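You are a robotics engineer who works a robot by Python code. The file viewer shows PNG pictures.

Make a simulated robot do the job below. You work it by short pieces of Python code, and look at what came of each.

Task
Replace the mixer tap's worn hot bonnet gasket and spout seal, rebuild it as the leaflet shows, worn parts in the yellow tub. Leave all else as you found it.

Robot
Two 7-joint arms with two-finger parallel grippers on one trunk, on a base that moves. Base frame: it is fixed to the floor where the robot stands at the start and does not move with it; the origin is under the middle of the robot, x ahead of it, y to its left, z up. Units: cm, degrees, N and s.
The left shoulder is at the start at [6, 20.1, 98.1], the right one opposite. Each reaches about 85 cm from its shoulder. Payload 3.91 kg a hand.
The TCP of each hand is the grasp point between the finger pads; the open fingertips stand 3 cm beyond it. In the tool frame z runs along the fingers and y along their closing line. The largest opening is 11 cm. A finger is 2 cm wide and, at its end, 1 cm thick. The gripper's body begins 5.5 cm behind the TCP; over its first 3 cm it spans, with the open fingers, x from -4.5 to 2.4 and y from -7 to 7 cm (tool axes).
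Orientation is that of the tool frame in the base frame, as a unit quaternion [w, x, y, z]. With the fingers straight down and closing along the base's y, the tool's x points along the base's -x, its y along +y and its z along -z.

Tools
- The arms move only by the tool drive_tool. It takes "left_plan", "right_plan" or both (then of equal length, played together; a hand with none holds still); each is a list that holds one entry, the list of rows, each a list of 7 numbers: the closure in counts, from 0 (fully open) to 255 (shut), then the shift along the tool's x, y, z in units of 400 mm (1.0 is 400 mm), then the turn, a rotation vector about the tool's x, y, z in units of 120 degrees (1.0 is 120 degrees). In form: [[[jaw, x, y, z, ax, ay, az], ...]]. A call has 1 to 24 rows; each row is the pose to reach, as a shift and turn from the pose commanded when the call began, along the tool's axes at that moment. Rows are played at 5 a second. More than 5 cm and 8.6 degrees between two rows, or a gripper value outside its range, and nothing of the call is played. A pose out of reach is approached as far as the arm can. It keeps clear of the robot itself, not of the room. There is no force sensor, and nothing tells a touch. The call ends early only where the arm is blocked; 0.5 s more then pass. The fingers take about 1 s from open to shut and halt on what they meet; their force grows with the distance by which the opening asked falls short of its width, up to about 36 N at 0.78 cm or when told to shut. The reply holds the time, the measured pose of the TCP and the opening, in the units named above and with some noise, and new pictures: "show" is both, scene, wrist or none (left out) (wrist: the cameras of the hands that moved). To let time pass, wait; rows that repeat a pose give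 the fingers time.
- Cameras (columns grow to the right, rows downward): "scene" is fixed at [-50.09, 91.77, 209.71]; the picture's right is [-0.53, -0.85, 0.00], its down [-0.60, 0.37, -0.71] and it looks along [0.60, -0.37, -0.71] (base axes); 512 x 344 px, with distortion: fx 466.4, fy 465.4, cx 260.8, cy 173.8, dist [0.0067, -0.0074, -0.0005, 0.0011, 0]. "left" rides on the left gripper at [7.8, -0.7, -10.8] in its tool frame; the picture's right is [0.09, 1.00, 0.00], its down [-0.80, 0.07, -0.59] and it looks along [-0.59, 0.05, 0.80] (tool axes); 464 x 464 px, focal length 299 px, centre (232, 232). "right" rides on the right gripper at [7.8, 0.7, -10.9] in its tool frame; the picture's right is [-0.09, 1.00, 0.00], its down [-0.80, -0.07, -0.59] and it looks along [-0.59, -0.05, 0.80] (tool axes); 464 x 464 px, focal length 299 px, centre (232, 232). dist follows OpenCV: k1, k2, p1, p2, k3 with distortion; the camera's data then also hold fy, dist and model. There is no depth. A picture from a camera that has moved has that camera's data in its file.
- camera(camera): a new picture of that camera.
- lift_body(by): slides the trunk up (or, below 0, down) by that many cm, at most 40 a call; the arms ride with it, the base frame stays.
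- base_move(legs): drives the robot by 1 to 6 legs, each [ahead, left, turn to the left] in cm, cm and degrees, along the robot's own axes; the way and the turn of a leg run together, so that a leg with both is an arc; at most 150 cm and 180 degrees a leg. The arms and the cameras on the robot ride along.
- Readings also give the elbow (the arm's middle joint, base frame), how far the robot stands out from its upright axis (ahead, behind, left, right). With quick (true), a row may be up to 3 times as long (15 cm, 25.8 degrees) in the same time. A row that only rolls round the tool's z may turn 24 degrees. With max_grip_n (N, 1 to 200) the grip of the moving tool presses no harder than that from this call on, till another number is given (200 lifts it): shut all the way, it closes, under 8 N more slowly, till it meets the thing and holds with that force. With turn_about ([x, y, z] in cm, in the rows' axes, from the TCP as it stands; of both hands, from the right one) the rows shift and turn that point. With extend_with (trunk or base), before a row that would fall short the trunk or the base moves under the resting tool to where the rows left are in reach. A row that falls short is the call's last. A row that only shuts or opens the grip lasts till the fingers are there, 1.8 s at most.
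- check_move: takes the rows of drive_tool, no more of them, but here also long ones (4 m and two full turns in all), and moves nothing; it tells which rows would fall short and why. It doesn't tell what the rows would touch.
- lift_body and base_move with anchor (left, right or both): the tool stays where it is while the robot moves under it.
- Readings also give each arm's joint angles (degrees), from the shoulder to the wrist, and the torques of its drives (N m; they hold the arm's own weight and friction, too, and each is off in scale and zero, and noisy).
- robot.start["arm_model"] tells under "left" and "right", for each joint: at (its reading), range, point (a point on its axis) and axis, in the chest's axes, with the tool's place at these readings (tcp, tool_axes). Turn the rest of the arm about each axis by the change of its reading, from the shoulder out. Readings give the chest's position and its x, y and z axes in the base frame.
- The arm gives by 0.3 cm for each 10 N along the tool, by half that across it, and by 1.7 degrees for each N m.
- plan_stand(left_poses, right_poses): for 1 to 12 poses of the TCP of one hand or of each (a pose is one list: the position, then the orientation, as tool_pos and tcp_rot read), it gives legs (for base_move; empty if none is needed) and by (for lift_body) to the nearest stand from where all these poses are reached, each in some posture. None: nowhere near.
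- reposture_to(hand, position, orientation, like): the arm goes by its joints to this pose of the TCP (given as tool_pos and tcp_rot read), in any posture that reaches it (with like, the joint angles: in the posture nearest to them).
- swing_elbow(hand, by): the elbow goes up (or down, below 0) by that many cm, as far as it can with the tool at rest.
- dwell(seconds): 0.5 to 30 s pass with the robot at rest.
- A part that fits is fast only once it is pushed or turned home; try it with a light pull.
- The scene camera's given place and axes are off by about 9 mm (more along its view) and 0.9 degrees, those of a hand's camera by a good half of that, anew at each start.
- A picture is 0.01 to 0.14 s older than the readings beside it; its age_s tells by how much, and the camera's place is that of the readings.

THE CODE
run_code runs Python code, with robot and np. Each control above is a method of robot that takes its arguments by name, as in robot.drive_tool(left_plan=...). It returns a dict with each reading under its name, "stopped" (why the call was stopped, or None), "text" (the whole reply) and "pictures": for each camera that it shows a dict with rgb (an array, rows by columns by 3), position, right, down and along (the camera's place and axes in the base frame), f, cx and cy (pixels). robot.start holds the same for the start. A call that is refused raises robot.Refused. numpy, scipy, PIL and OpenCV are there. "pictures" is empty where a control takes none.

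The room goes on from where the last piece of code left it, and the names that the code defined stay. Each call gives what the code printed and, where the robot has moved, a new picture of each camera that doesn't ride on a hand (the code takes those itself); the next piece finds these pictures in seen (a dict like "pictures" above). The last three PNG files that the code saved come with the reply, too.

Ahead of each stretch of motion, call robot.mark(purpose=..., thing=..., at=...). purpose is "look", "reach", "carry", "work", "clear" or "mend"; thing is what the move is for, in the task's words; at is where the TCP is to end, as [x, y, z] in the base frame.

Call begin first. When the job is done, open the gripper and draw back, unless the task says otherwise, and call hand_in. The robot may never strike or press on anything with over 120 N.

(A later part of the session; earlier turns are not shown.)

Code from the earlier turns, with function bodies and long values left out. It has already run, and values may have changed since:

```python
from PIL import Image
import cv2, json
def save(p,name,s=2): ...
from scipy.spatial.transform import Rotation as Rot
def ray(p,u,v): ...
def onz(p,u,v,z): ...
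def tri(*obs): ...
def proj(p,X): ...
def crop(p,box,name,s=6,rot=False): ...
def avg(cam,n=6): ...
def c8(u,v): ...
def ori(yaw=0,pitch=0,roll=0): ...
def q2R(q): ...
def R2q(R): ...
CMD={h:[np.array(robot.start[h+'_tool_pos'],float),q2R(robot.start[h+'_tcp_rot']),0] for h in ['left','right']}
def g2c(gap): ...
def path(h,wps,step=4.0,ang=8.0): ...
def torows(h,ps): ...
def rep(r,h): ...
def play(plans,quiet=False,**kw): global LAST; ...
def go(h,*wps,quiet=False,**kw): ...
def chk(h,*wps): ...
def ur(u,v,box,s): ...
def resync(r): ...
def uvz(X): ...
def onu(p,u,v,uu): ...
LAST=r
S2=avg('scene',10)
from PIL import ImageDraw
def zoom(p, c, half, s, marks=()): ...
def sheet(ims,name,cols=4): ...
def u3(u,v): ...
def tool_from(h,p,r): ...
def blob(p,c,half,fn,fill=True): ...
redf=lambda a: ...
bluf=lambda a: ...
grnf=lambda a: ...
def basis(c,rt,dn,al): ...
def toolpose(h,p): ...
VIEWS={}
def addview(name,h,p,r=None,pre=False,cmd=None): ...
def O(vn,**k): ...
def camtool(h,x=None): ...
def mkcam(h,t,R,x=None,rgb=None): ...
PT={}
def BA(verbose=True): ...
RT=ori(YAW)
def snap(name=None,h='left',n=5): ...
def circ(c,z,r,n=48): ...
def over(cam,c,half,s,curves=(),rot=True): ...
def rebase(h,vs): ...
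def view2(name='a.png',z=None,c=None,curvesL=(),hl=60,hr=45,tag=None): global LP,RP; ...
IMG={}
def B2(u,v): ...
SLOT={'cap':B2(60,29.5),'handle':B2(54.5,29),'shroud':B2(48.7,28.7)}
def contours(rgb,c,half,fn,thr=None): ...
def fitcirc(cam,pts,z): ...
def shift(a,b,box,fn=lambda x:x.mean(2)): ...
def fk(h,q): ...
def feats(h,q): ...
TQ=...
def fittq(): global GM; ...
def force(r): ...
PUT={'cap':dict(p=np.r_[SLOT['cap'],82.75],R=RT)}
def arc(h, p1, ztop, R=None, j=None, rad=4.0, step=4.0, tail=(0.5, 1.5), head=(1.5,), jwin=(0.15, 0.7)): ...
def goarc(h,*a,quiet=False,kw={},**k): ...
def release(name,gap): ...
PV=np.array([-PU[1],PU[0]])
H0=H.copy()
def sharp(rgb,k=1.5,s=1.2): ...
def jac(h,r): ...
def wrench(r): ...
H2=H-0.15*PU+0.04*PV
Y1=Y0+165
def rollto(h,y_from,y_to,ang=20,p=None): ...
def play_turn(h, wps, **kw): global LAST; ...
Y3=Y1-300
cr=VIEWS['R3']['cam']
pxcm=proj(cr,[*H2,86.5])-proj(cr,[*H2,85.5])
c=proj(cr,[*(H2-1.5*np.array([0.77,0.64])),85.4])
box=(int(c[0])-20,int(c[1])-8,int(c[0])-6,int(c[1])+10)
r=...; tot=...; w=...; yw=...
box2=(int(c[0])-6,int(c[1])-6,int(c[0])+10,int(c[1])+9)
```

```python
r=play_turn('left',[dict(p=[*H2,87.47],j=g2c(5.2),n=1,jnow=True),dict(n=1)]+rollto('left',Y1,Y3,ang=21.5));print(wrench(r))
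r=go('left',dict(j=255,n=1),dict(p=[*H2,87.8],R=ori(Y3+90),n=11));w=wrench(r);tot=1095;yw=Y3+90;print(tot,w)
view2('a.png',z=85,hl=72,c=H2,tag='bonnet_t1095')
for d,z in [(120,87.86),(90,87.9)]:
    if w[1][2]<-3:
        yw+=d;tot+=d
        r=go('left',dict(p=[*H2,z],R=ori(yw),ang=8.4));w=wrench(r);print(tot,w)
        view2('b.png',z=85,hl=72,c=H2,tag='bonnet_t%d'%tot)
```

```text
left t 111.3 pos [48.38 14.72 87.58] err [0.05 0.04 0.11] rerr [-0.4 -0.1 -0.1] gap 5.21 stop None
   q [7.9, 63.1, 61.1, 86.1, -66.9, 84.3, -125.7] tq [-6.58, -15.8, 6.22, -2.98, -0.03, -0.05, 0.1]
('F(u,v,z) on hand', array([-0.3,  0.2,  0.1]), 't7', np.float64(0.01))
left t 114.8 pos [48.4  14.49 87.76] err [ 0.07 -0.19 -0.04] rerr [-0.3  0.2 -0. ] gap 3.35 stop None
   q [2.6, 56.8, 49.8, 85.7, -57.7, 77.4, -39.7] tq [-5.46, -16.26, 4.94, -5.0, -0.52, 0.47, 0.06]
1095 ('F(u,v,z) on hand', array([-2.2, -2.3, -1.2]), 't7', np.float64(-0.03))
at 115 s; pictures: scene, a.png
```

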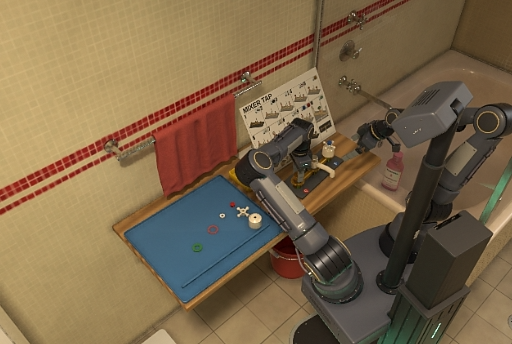

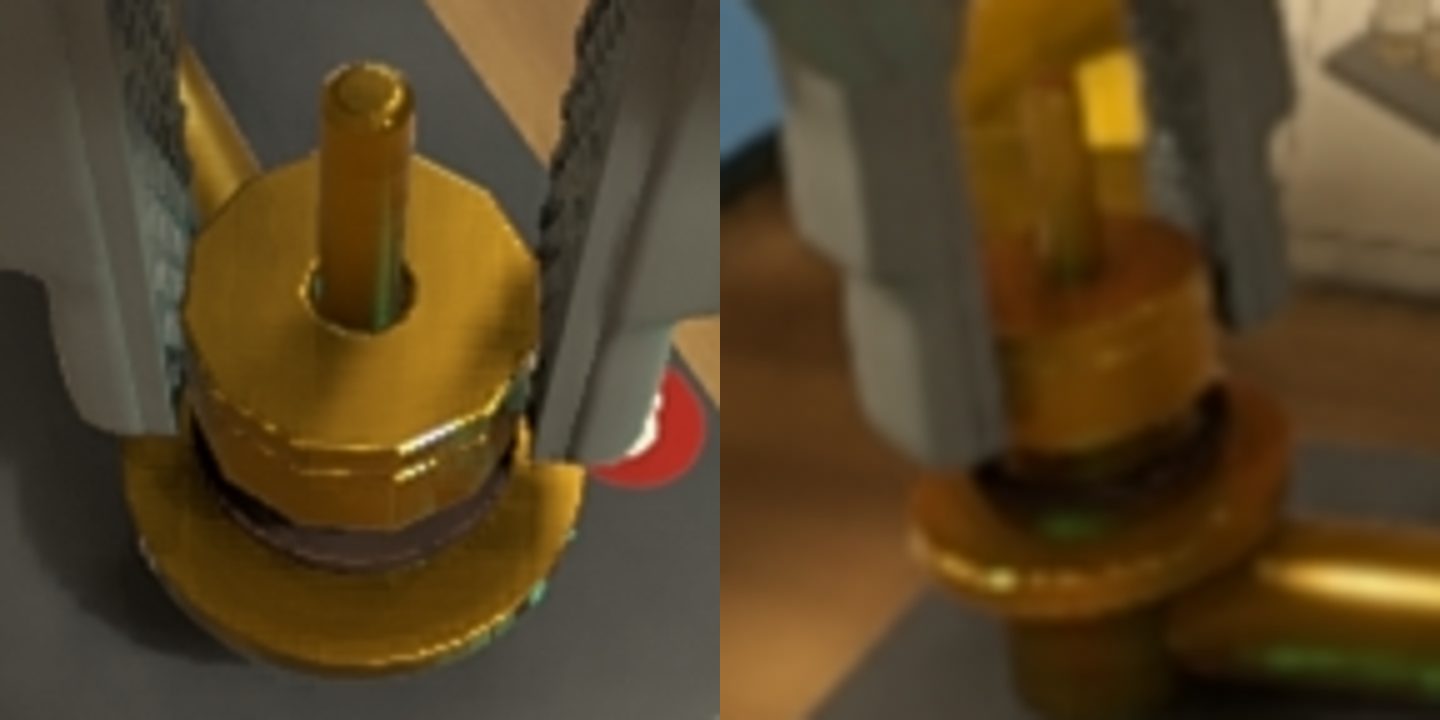

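```python
robot.mark(purpose='carry',thing='hot bonnet',at=[*SLOT['bonnet'],83.3])
r=go('left',dict(p=[*H2,88.7],n=3));w=wrench(r);print(w)
if w[1][2]>-4:
    r=go('left',dict(p=[*H2,93.8],n=4));print(wrench(r))
view2('a.png',z=86,hl=90,hr=45,c=H2,tag='bonnet_up',curvesL=[circ(H2,89,0.35),circ(H2,83.2,2.55),circ(H2,83.45,1.8),circ(H2,84.6,1.3)])
```

```text
left t 115.9 pos [48.37 14.56 88.81] err [ 0.04 -0.12  0.11] rerr [-0.3  0.2 -0.2] gap 3.35 stop None
   q [2.3, 56.0, 50.1, 85.2, -57.0, 78.3, -40.1] tq [-6.66, -15.89, 5.81, -4.29, 0.0, 0.01, 0.07]
('F(u,v,z) on hand', array([-0.1,  0. , -1. ]), 't7', np.float64(-0.02))
left t 117.3 pos [48.36 14.5  93.96] err [ 0.03 -0.18  0.16] rerr [-0.3  0.2 -0.2] gap 3.35 stop None
   q [0.5, 52.0, 51.9, 81.4, -53.0, 84.0, -42.5] tq [-6.6, -15.22, 5.46, -4.46, -0.07, -0.01, 0.1]
('F(u,v,z) on hand', array([-0.3,  0.1, -0.2]), 't7', np.float64(0.01))
at 117 s; pictures: scene, a.png
```

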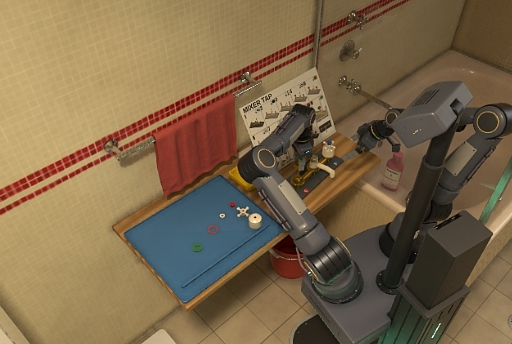

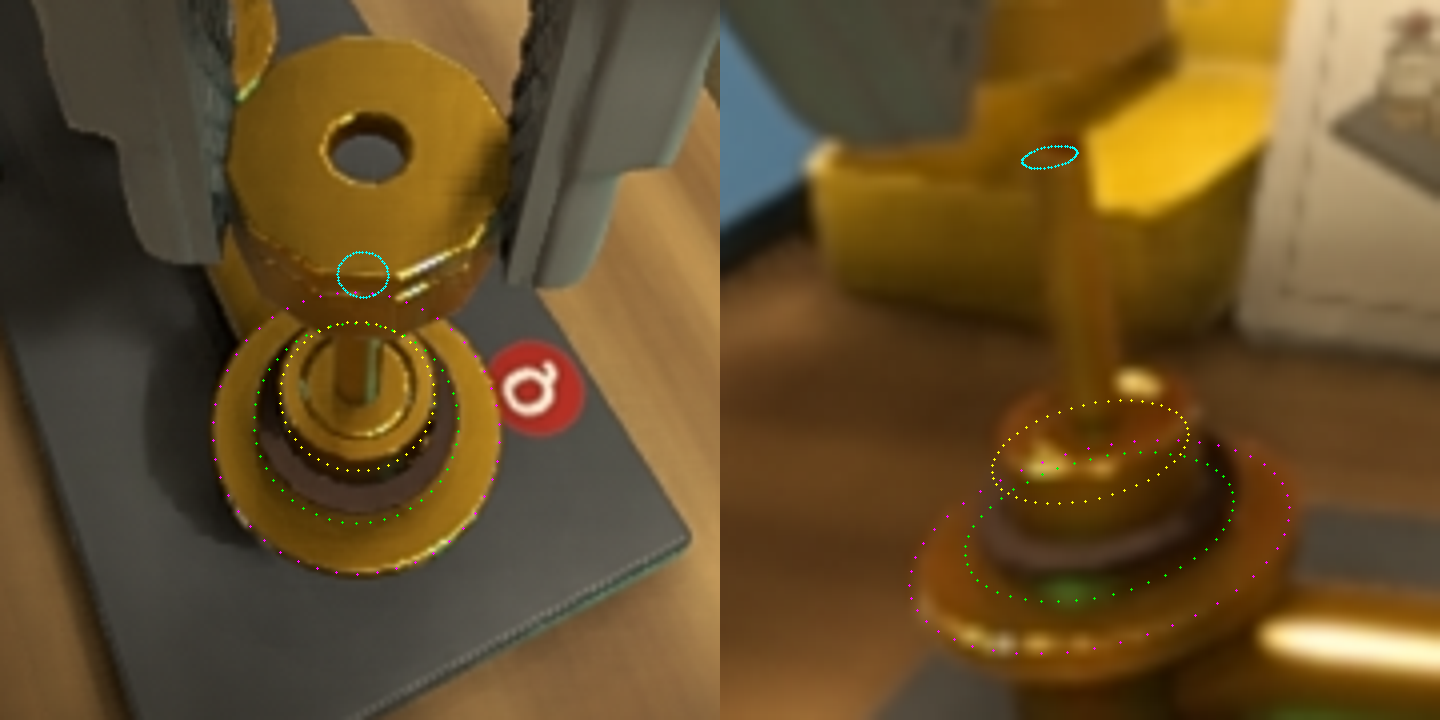

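```python
cl=mkcam('left',CMD['left'][0],CMD['left'][1]);cc=proj(cl,[*H2,86]);x0,y0=int(round(cc[0]))-90,int(round(cc[1]))-90
ct=mkcam('left',np.zeros(3),Rot.identity())
def tool_onx(u,v,x):
    o,d=ray(ct,u,v); return o+d*(x-o[0])/d[0]
def tool_onz(u,v,z):
    o,d=ray(ct,u,v); return o+d*(z-o[2])/d[2]
px=lambda a,b:(x0+180-a/4,y0+180-b/4)
hole=tool_onz(*px(367,147),1.58);print('hole',hole.round(2))
top=tool_onx(*px(362,273),hole[0]+1.675);bot=tool_onx(*px(362,333),hole[0]+1.675);print(top.round(2),bot.round(2))
zb=1.58+bot[2]-top[2];print(zb)
PUT['bonnet']=dict(p=np.r_[SLOT['bonnet'],79.5+zb],R=RT)
r=goarc('left',PUT['bonnet']['p']+[0,0,0.05],94.2,R=RT,tail=(0.25,0.9,2.6),head=());print(wrench(r))
LP=avg('left',4);IMG['bonnet_down']=(LP,None,list(CMD['left']),dict(LAST))
crop(LP,(0,0,464,320),'a.png',3,rot=True)
```

```text
hole [-0.04  0.03  1.58]
[ 1.64 -0.03  1.52] [ 1.64 -0.07  3.08]
3.1429294125816263
left t 121.9 pos [42.39 45.94 82.61] err [ 0.15 -0.07 -0.08] rerr [-0.3  0.2 -0.4] gap 3.35 stop None
   q [36.0, 28.5, 27.5, 107.4, -43.0, 51.3, 34.6] tq [-4.96, -13.09, 3.45, -4.46, 0.07, -0.06, 0.08]
('F(u,v,z) on hand', array([-0.2,  0.3,  0.2]), 't7', np.float64(-0.01))
at 122 s; pictures: scene, a.png
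```

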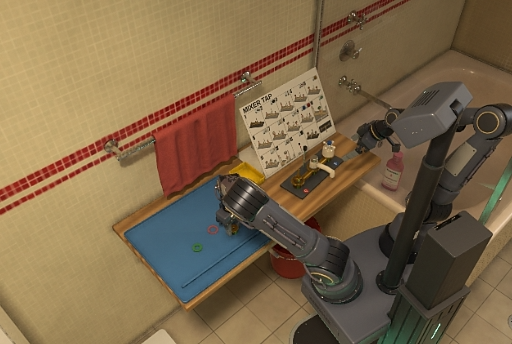

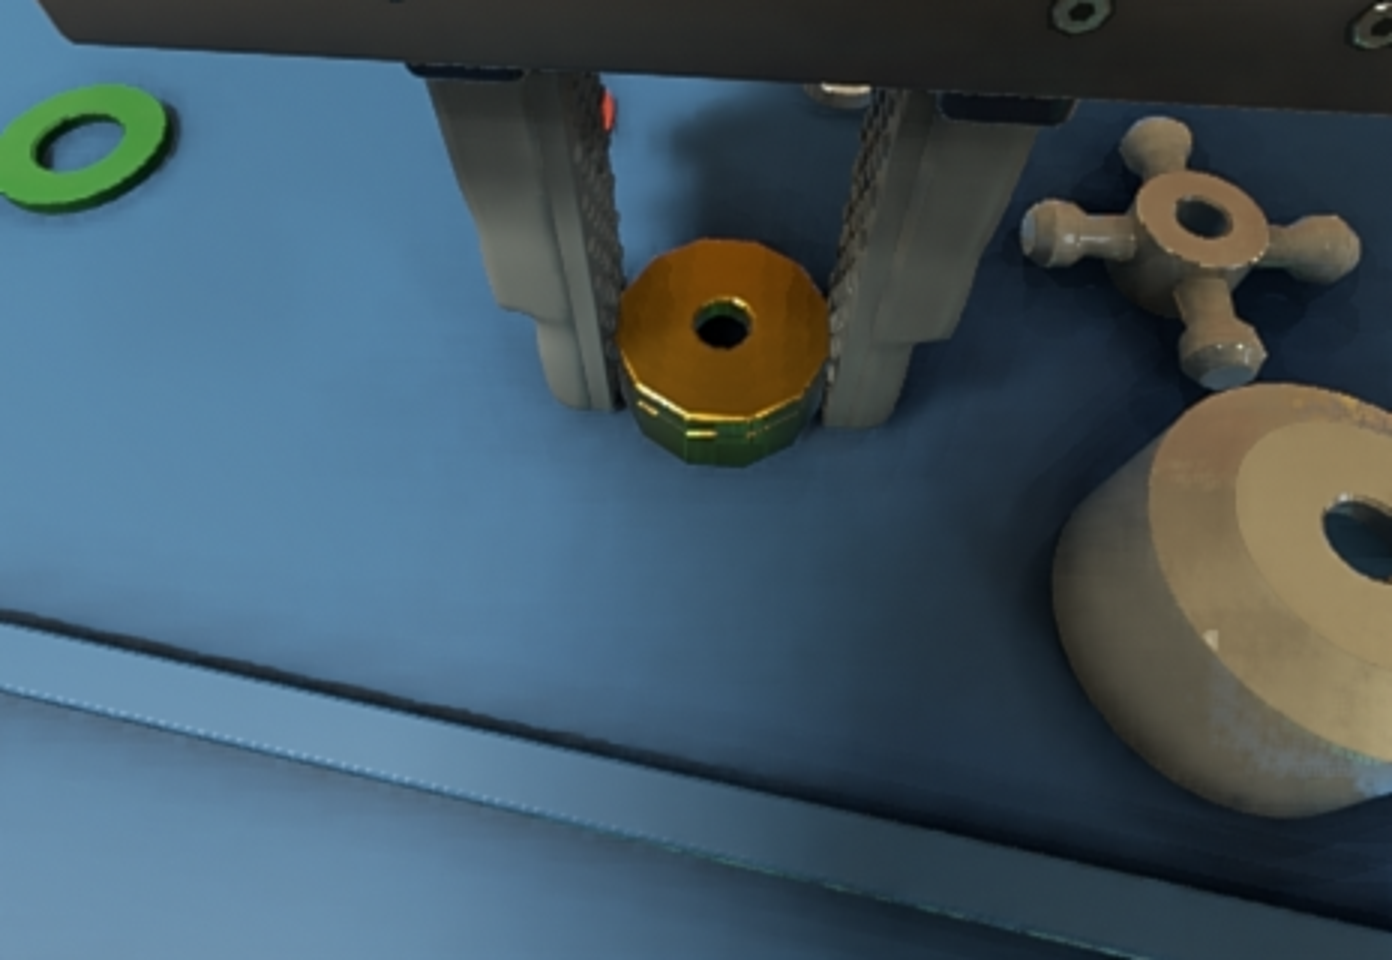

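```python
PUT['bonnet']['p']=CMD['left'][0]-[0,0,0.08]
robot.mark(purpose='clear',thing='hot bonnet',at=list(PUT['bonnet']['p']))
r=go('left',dict(p=PUT['bonnet']['p'],j=g2c(4.8),n=1,jnow=True));print(wrench(r))
L6=snap('L6');IMG['bonnet_put']=(L6,None,list(CMD['left']),dict(LAST))
print(shift(IMG['bonnet_down'][0]['rgb'],L6['rgb'],(200,185,245,230)))
robot.mark(purpose='reach',thing='worn bonnet gasket',at=[*H2,86.6])
r=goarc('left',[*H2,88.2],95,j=g2c(5.0),tail=(0.8,2.2,4.0),head=(1.5,4.5));print(wrench(r))
TQ.append((r['left_joint angles'],r['left_joint torques'][:4]))
view2('a.png',z=84.5,hl=60,hr=30,c=H2,tag='og_hover')
view2('b.png',z=84.5,hl=60,hr=30,c=H2,curvesL=[circ(H2,83.2,2.55),circ(H2,83.8,1.78),circ(H2,85.0,1.3)])
```

```text
left t 122.7 pos [42.35 45.91 82.37] err [ 0.11 -0.1  -0.24] rerr [-0.2  0.3  0.2] gap 4.84 stop None
   q [35.8, 28.7, 27.2, 107.6, -43.1, 51.1, 35.2] tq [-4.27, -13.25, 3.58, -4.46, 0.11, 0.02, 0.05]
('F(u,v,z) on hand', array([ 0.1,  0.1, -0.1]), 't7', np.float64(-0.04))
(array([-0.28,  2.87]), 0.957)
left t 126.2 pos [48.43 14.66 88.28] err [ 0.1  -0.02  0.08] rerr [-0.2 -0.3  0.2] gap 4.94 stop None
   q [-6.9, 49.7, 32.5, 85.8, -44.8, 69.2, 73.6] tq [-6.07, -15.6, 4.56, -4.99, 0.06, -0.05, 0.08]
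('F(u,v,z) on hand', array([-0. ,  0.2, -0. ]), 't7', np.float64(-0.01))
at 126 s; pictures: scene, a.png, b.png
```

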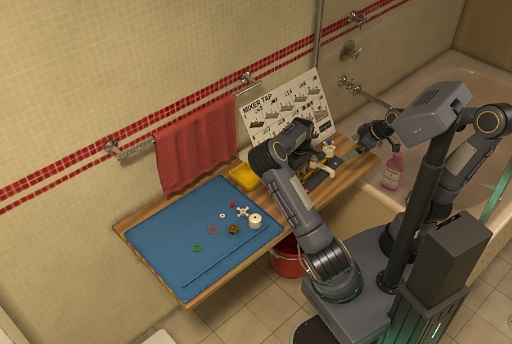

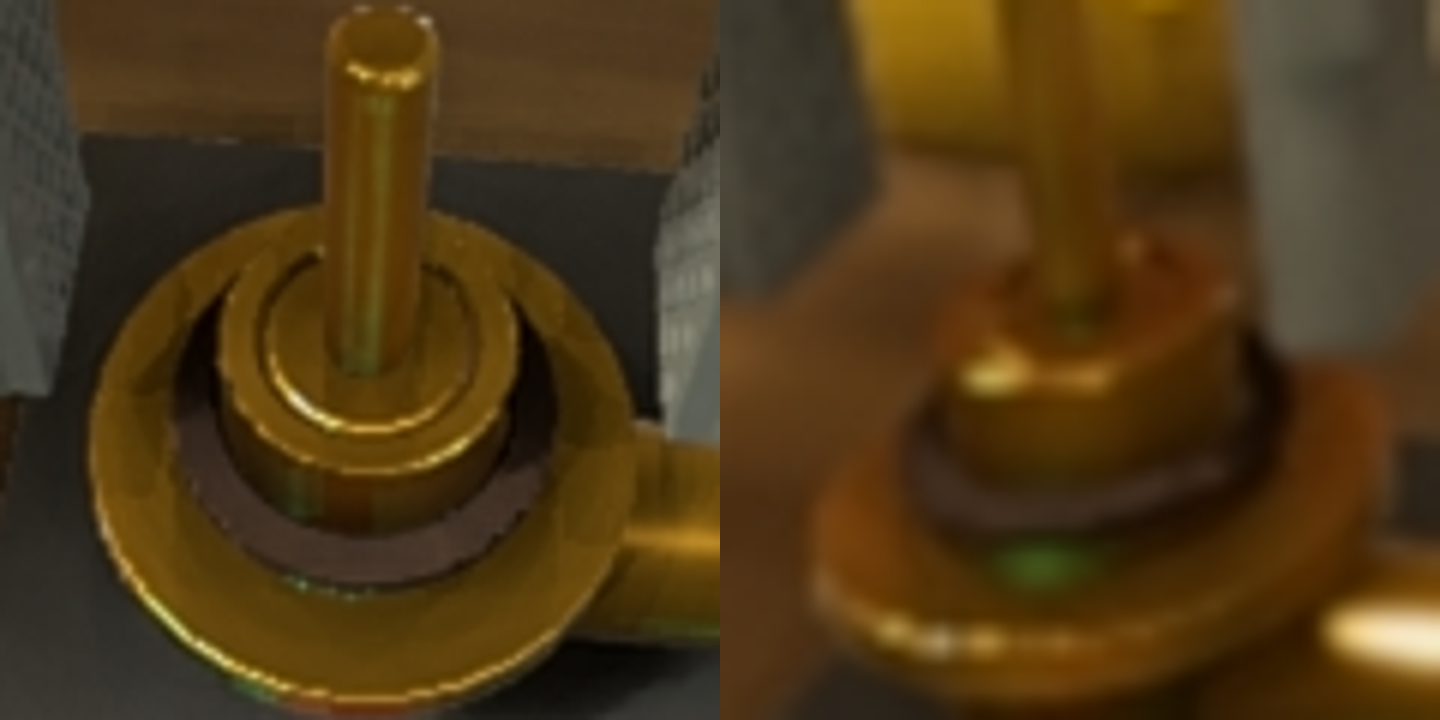

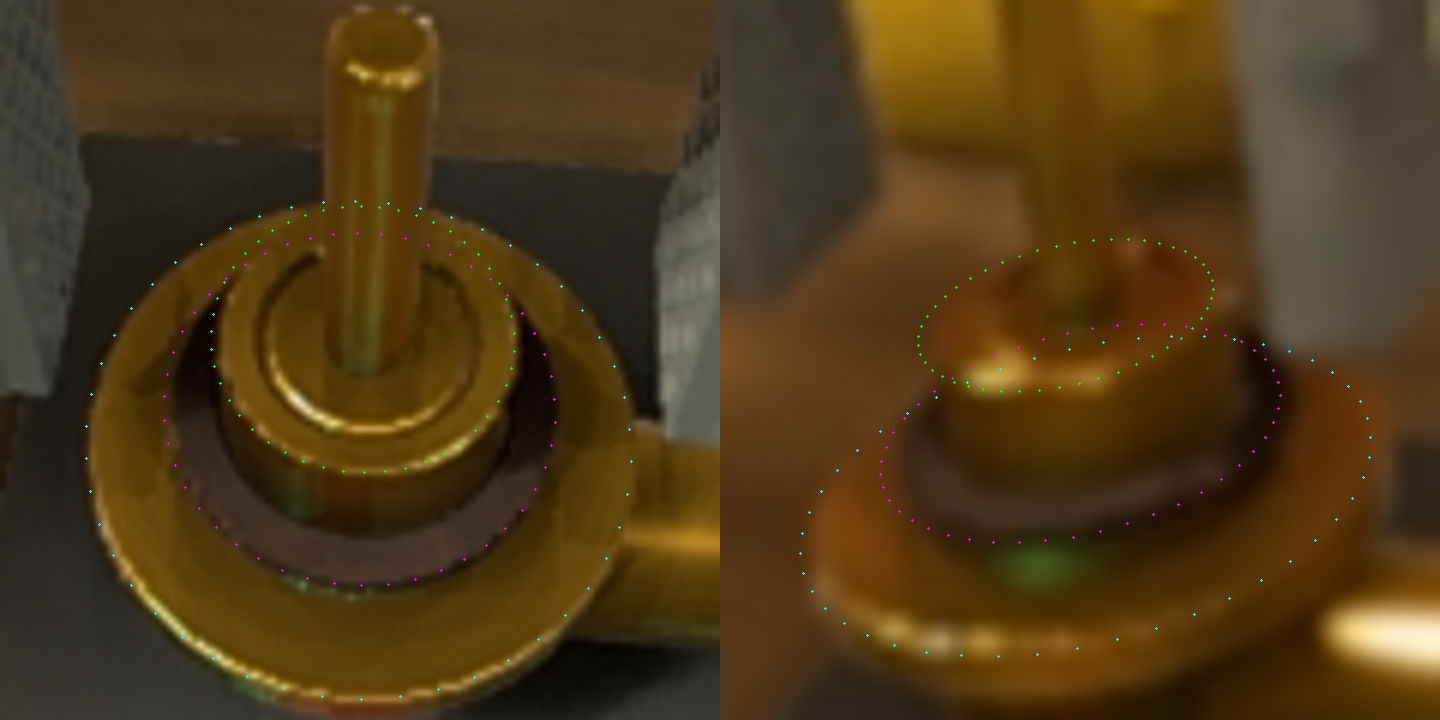

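```python
LP=avg('left',14);RP=avg('right',20)
cr=dict(VIEWS['R3']['cam'],rgb=RP['rgb'])
HR=H0+0.05*PV
def unroll(cam,c,r,z0,z1,span=70,nz=400,na=700):
    d=cam['position'][:2]-c; a0=np.arctan2(d[1],d[0])
    A=a0+np.radians(np.linspace(-span,span,na)); Z=np.linspace(z1,z0,nz)
    X=np.stack([np.tile(c[0]+r*np.cos(A),(nz,1)),np.tile(c[1]+r*np.sin(A),(nz,1)),np.tile(Z[:,None],(1,na))],-1)-cam['position']
    zz=X@cam['along'];u=232+299.4*(X@cam['right'])/zz-.5;v=232+299.4*(X@cam['down'])/zz-.5
    im=cv2.remap(cam['rgb'],u.astype(np.float32),v.astype(np.float32),cv2.INTER_CUBIC)
    im=Image.fromarray(np.clip(im.astype(float)*1.7,0,255).astype(np.uint8));dr=ImageDraw.Draw(im)
    for z in np.arange(np.ceil(z0*5)/5,z1,0.2):
        y=(z1-z)/(z1-z0)*nz; dr.line([0,y,15,y],fill=(0,255,255)); dr.line([na//2-4,y,na//2+4,y],fill=(0,255,255)); dr.text((17,y-5),'%.1f'%z,fill=(0,255,255))
    return im
tl=(toolpose('left',LP)[0]+np.array(LAST['left_tool_pos']))/2;print(tl)
cl=mkcam('left',CMD['left'][0],CMD['left'][1],rgb=LP['rgb'])
sheet([unroll(cr,HR,1.75,82.2,85.0),unroll(dict(cr,rgb=sharp(RP['rgb'],2,1.3)),HR,1.75,82.2,85.0),unroll(cl,H2-0.03*PV,1.75,82.2,85.0),unroll(dict(cr,rgb=sharp(IMG['bonnet_up'][1]['rgb'],2,1.3)),HR,1.75,82.2,85.0)],'a.png',2)
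im=over(dict(cl,rgb=np.clip(LP['rgb']*1.8,0,255).astype(np.uint8)),proj(cl,[*H2,83.8]),50,14);im.save('b.png')
```

```text
[48.38269886 14.61775136 88.30133889]
at 126 s; pictures: a.png, b.png
```

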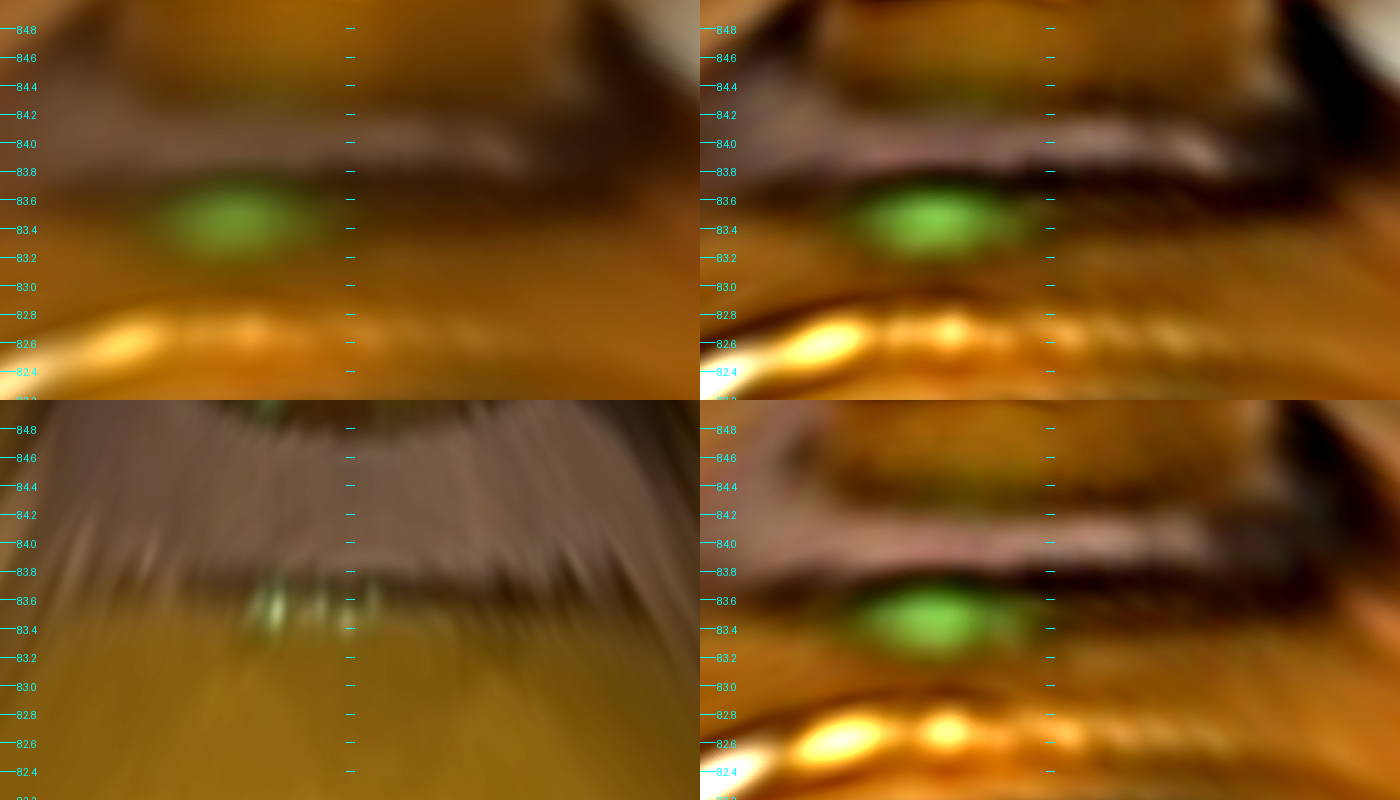

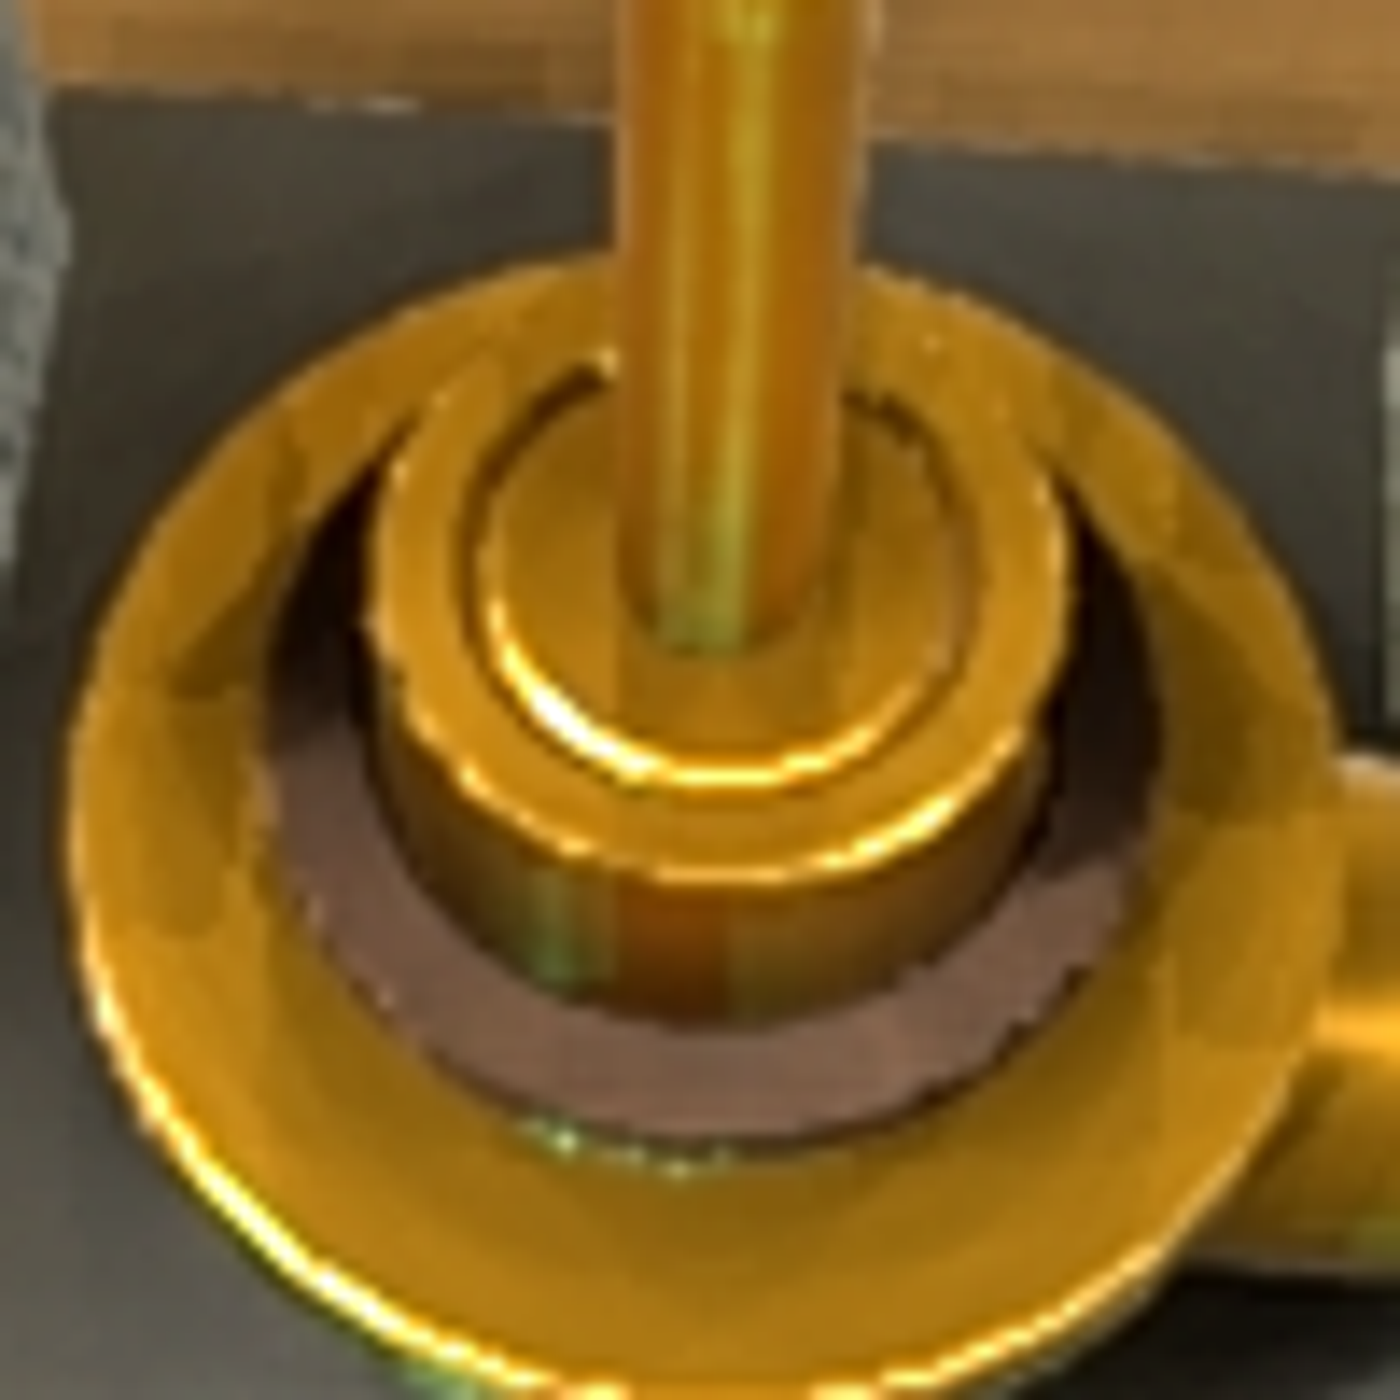

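```python
r=go('left',dict(p=[*H2,86.9],j=g2c(4.6),n=2),dict(p=[*H2,86.45],n=2));print(wrench(r))
view2('a.png',z=84,hl=60,hr=30,c=H2,tag='og_open')
robot.mark(purpose='work',thing='worn bonnet gasket',at=[*H2,93.3])
r=go('left',dict(j=255,n=1),max_grip_n=15);print(wrench(r))
view2('b.png',z=84,hl=60,hr=30,c=H2,tag='og_grip')
```

```text
left t 127.3 pos [48.46 14.54 86.35] err [ 0.13 -0.14 -0.1 ] rerr [-0.2 -0.1  0.2] gap 4.64 stop None
   q [-6.1, 51.4, 32.7, 86.6, -46.6, 67.6, 74.7] tq [-6.15, -15.39, 4.48, -4.63, -0.01, -0.05, 0.11]
('F(u,v,z) on hand', array([-0.2,  0.2,  0.7]), 't7', np.float64(0.02))
left t 128.5 pos [48.43 14.52 86.37] err [ 0.1  -0.16 -0.08] rerr [-0.   0.1 -0. ] gap 3.52 stop None
   q [-6.1, 51.5, 32.7, 86.4, -46.5, 67.8, 74.3] tq [-6.62, -15.06, 4.4, -5.07, 0.06, 0.08, 0.13]
('F(u,v,z) on hand', array([ 0.1, -0.1,  0.1]), 't7', np.float64(0.04))
at 129 s; pictures: scene, a.png, b.png
```

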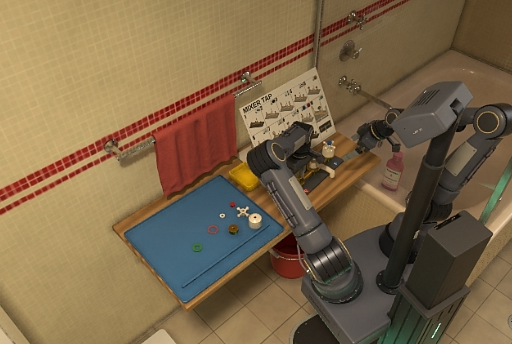

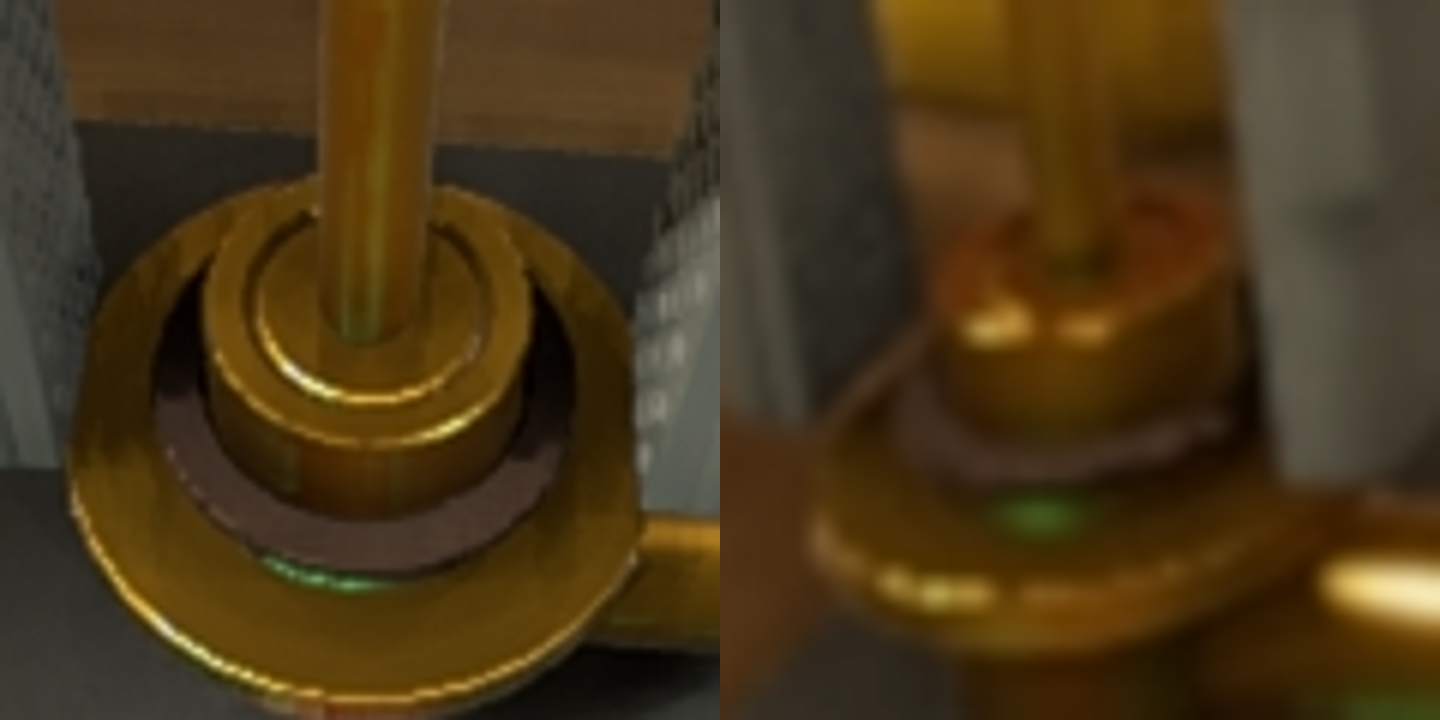

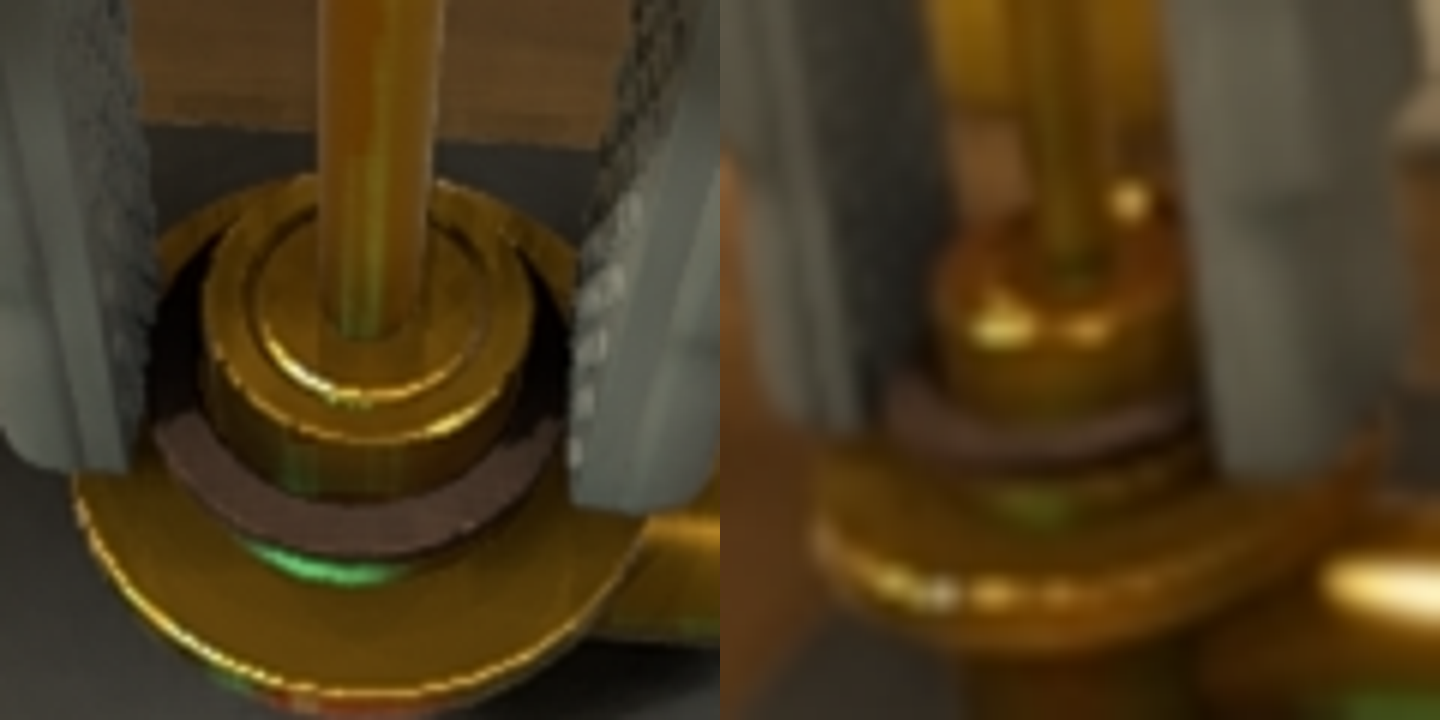

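```python
r=go('left',dict(p=[*H2,88.3],n=6));w=wrench(r);print(w)
view2('a.png',z=85,hl=60,hr=30,c=H2,tag='og_mid')
```

```text
left t 130.0 pos [48.37 14.56 88.31] err [ 0.04 -0.12  0.01] rerr [-0.   0.1 -0. ] gap 3.52 stop None
   q [-6.6, 49.8, 33.3, 85.6, -45.0, 70.0, 73.5] tq [-6.65, -15.31, 4.51, -5.34, 0.05, 0.12, 0.13]
('F(u,v,z) on hand', array([ 0.2, -0.3, -0.8]), 't7', np.float64(0.04))
at 130 s; pictures: scene, a.png
```

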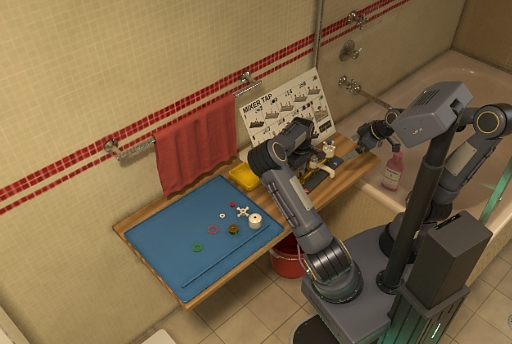

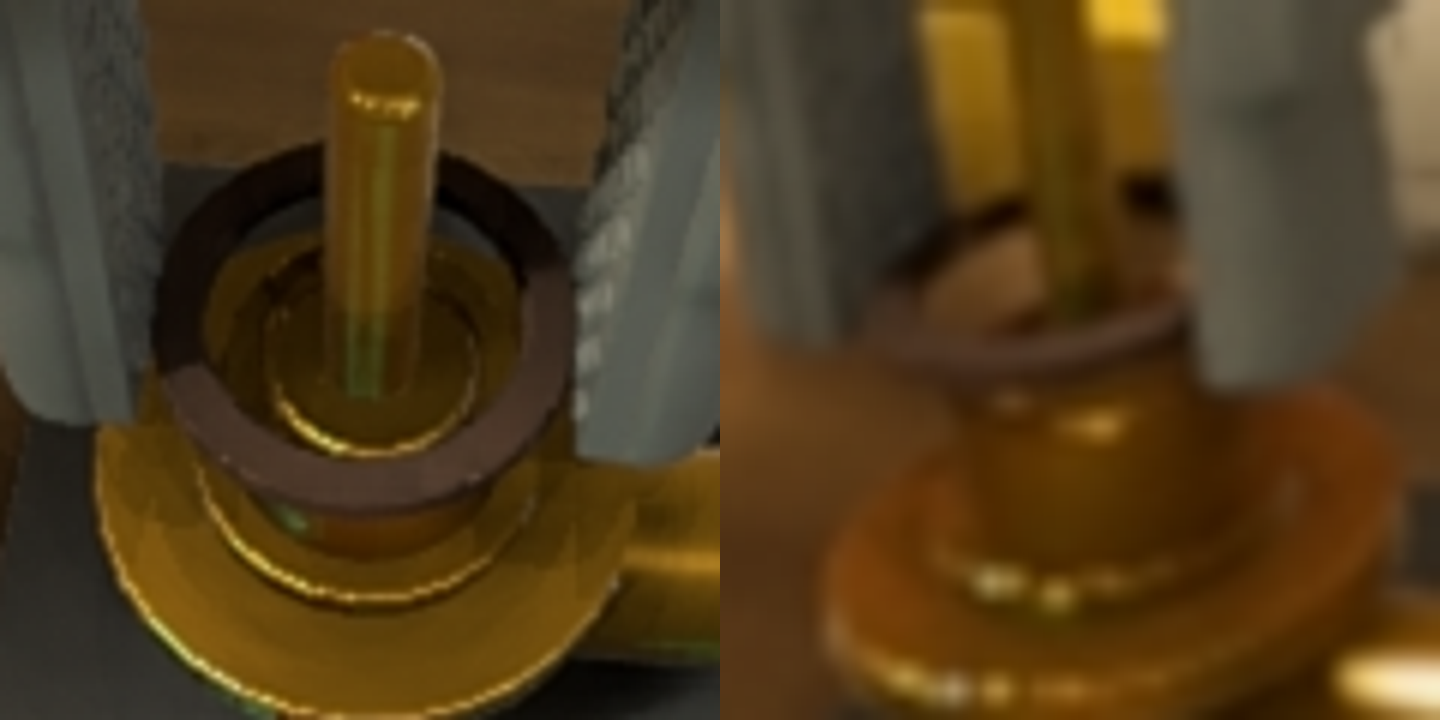

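```python
cam=lambda v:VIEWS[v]['cam']
X,e=tri((cam('L1'),*u3(700,233)),(cam('L2'),*u3(350,180)),(cam('L3'),*u3(1150,512)),(cam('R3'),*u3(316,416)));print('tub FL',uvz(X),e)
zr=X[2]
for v,m in [('L1',(800,243)),('L1',(902,200)),('L1',(700,200)),('L3',(1116,137)),('L3',(1300,155)),('L3',(1300,545)),('L3',(1125,320))]: print(v,m,uvz(onz(cam(v),*u3(*m),zr)))
print('leaflet',uvz(PT['lBL']),uvz(PT['g13']),uvz(PT['g8']),uvz(PT['g4']))
n=np.cross(PT['g4']-PT['g13'],PT['g15']-PT['g13']);n/=np.linalg.norm(n)
def onleaf(c,u,v):
    o,d=ray(c,u,v);return o+d*((PT['g13']-o)@n)/(d@n)
print([uvz(onleaf(cam('R3'),*u3(*m))) for m in [(497,380),(522,220),(548,55)]])
for m in [(236,97),(237,155),(166,196)]: print('towel',[uvz(onu(S2,*m,uu)) for uu in [72,75]])
print('towel R3',[uvz(onu(cam('R3'),*u3(440,275),uu)) for uu in [72,75]],[uvz(onu(cam('R3'),*u3(148,255),uu)) for uu in [72,75]])
```

```text
tub FL [61.28 20.16 81.99] [0.25, 0.04, 0.13, 0.2]
L1 (800, 243) [60.79 15.91 81.99]
L1 (902, 200) [63.48 11.59 81.99]
L1 (700, 200) [62.79 20.23 81.99]
L3 (1116, 137) [72.61 20.17 81.99]
L3 (1300, 155) [72.95 15.17 81.99]
L3 (1300, 545) [61.27 17.28 81.99]
L3 (1125, 320) [66.26 20.39 81.99]
leaflet [61.47 10.57 79.52] [66.33 -6.29 87.82] [70.44 -6.31 95.5 ] [ 74.76 -14.18 102.97]
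[array([64.17, 10.26, 84.15]), array([68.44, 10.42, 91.87]), array([ 73.21,  10.59, 100.49])]
towel [array([ 72.  ,  14.78, 113.73]), array([ 75.  ,  12.3 , 110.94])]
towel [array([72.  , 15.61, 86.76]), array([75.  , 13.16, 83.18])]
towel [array([72.  , 48.67, 88.07]), array([75.  , 47.18, 84.53])]
towel R3 [array([72.  , 18.95, 87.22]), array([75.  , 21.21, 86.23])] [array([72.  , 44.11, 87.3 ]), array([75.  , 48.03, 86.32])]
at 130 s; pictures: none, as the robot has not moved
```

```python
RTUB=ori(11.4-15,20)
def tubpose(u,v,z=80.7): return np.r_[B2(u,v),z]-RTUB.apply([0,0,3])
pt=tubpose(65,15.9);print(pt)
chk('left',dict(p=pt,R=RTUB))
robot.mark(purpose='carry',thing='worn bonnet gasket',at=list(pt))
pl=path('left',[dict(p=[*H2,92.0],n=2),dict(p=[*H2,93.6],n=1)])
CMD0=list(CMD['left']);CMD['left']=list(pl[-1]);pl+=arc('left',pt,94.2,R=RTUB,tail=(0.6,2,4),head=(),step=3.5);CMD['left']=CMD0
print(np.array([np.r_[uvz(p)] for p,R,j in pl]).round(1))
r=play({'left':pl});print(wrench(r))
LP=avg('left',4);crop(LP,(0,0,464,320),'a.png',3,rot=True);crop(avg('right',3),(0,0,464,320),'b.png',3,rot=True)
```

```text
[59.54366427 28.45142687 83.51907786]
every row is in reach
[[50.2  4.9 90.2]
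 [50.2  4.9 92. ]
 [50.2  4.9 93.6]
 [52.5  6.8 94.1]
 [55.   8.8 94.2]
 [57.5 10.9 94.2]
 [60.  12.9 94. ]
 [62.4 14.9 93.2]
 [63.9 16.1 90.8]
 [64.  16.2 87.5]
 [64.  16.2 85.5]
 [64.  16.2 84.1]
 [64.  16.2 83.5]]
left t 133.1 pos [59.56 28.36 83.43] err [ 0.02 -0.09 -0.09] rerr [-0.2 -0.   0.3] gap 3.52 stop None
   q [11.0, 48.9, 29.4, 87.7, -64.2, 46.6, 45.3] tq [-6.25, -16.69, 4.69, -4.66, -0.14, -0.3, 0.05]
('F(u,v,z) on hand', array([-0.7,  0.2, -0.1]), 't7', np.float64(-0.04))
at 133 s; pictures: scene, a.png, b.png
```

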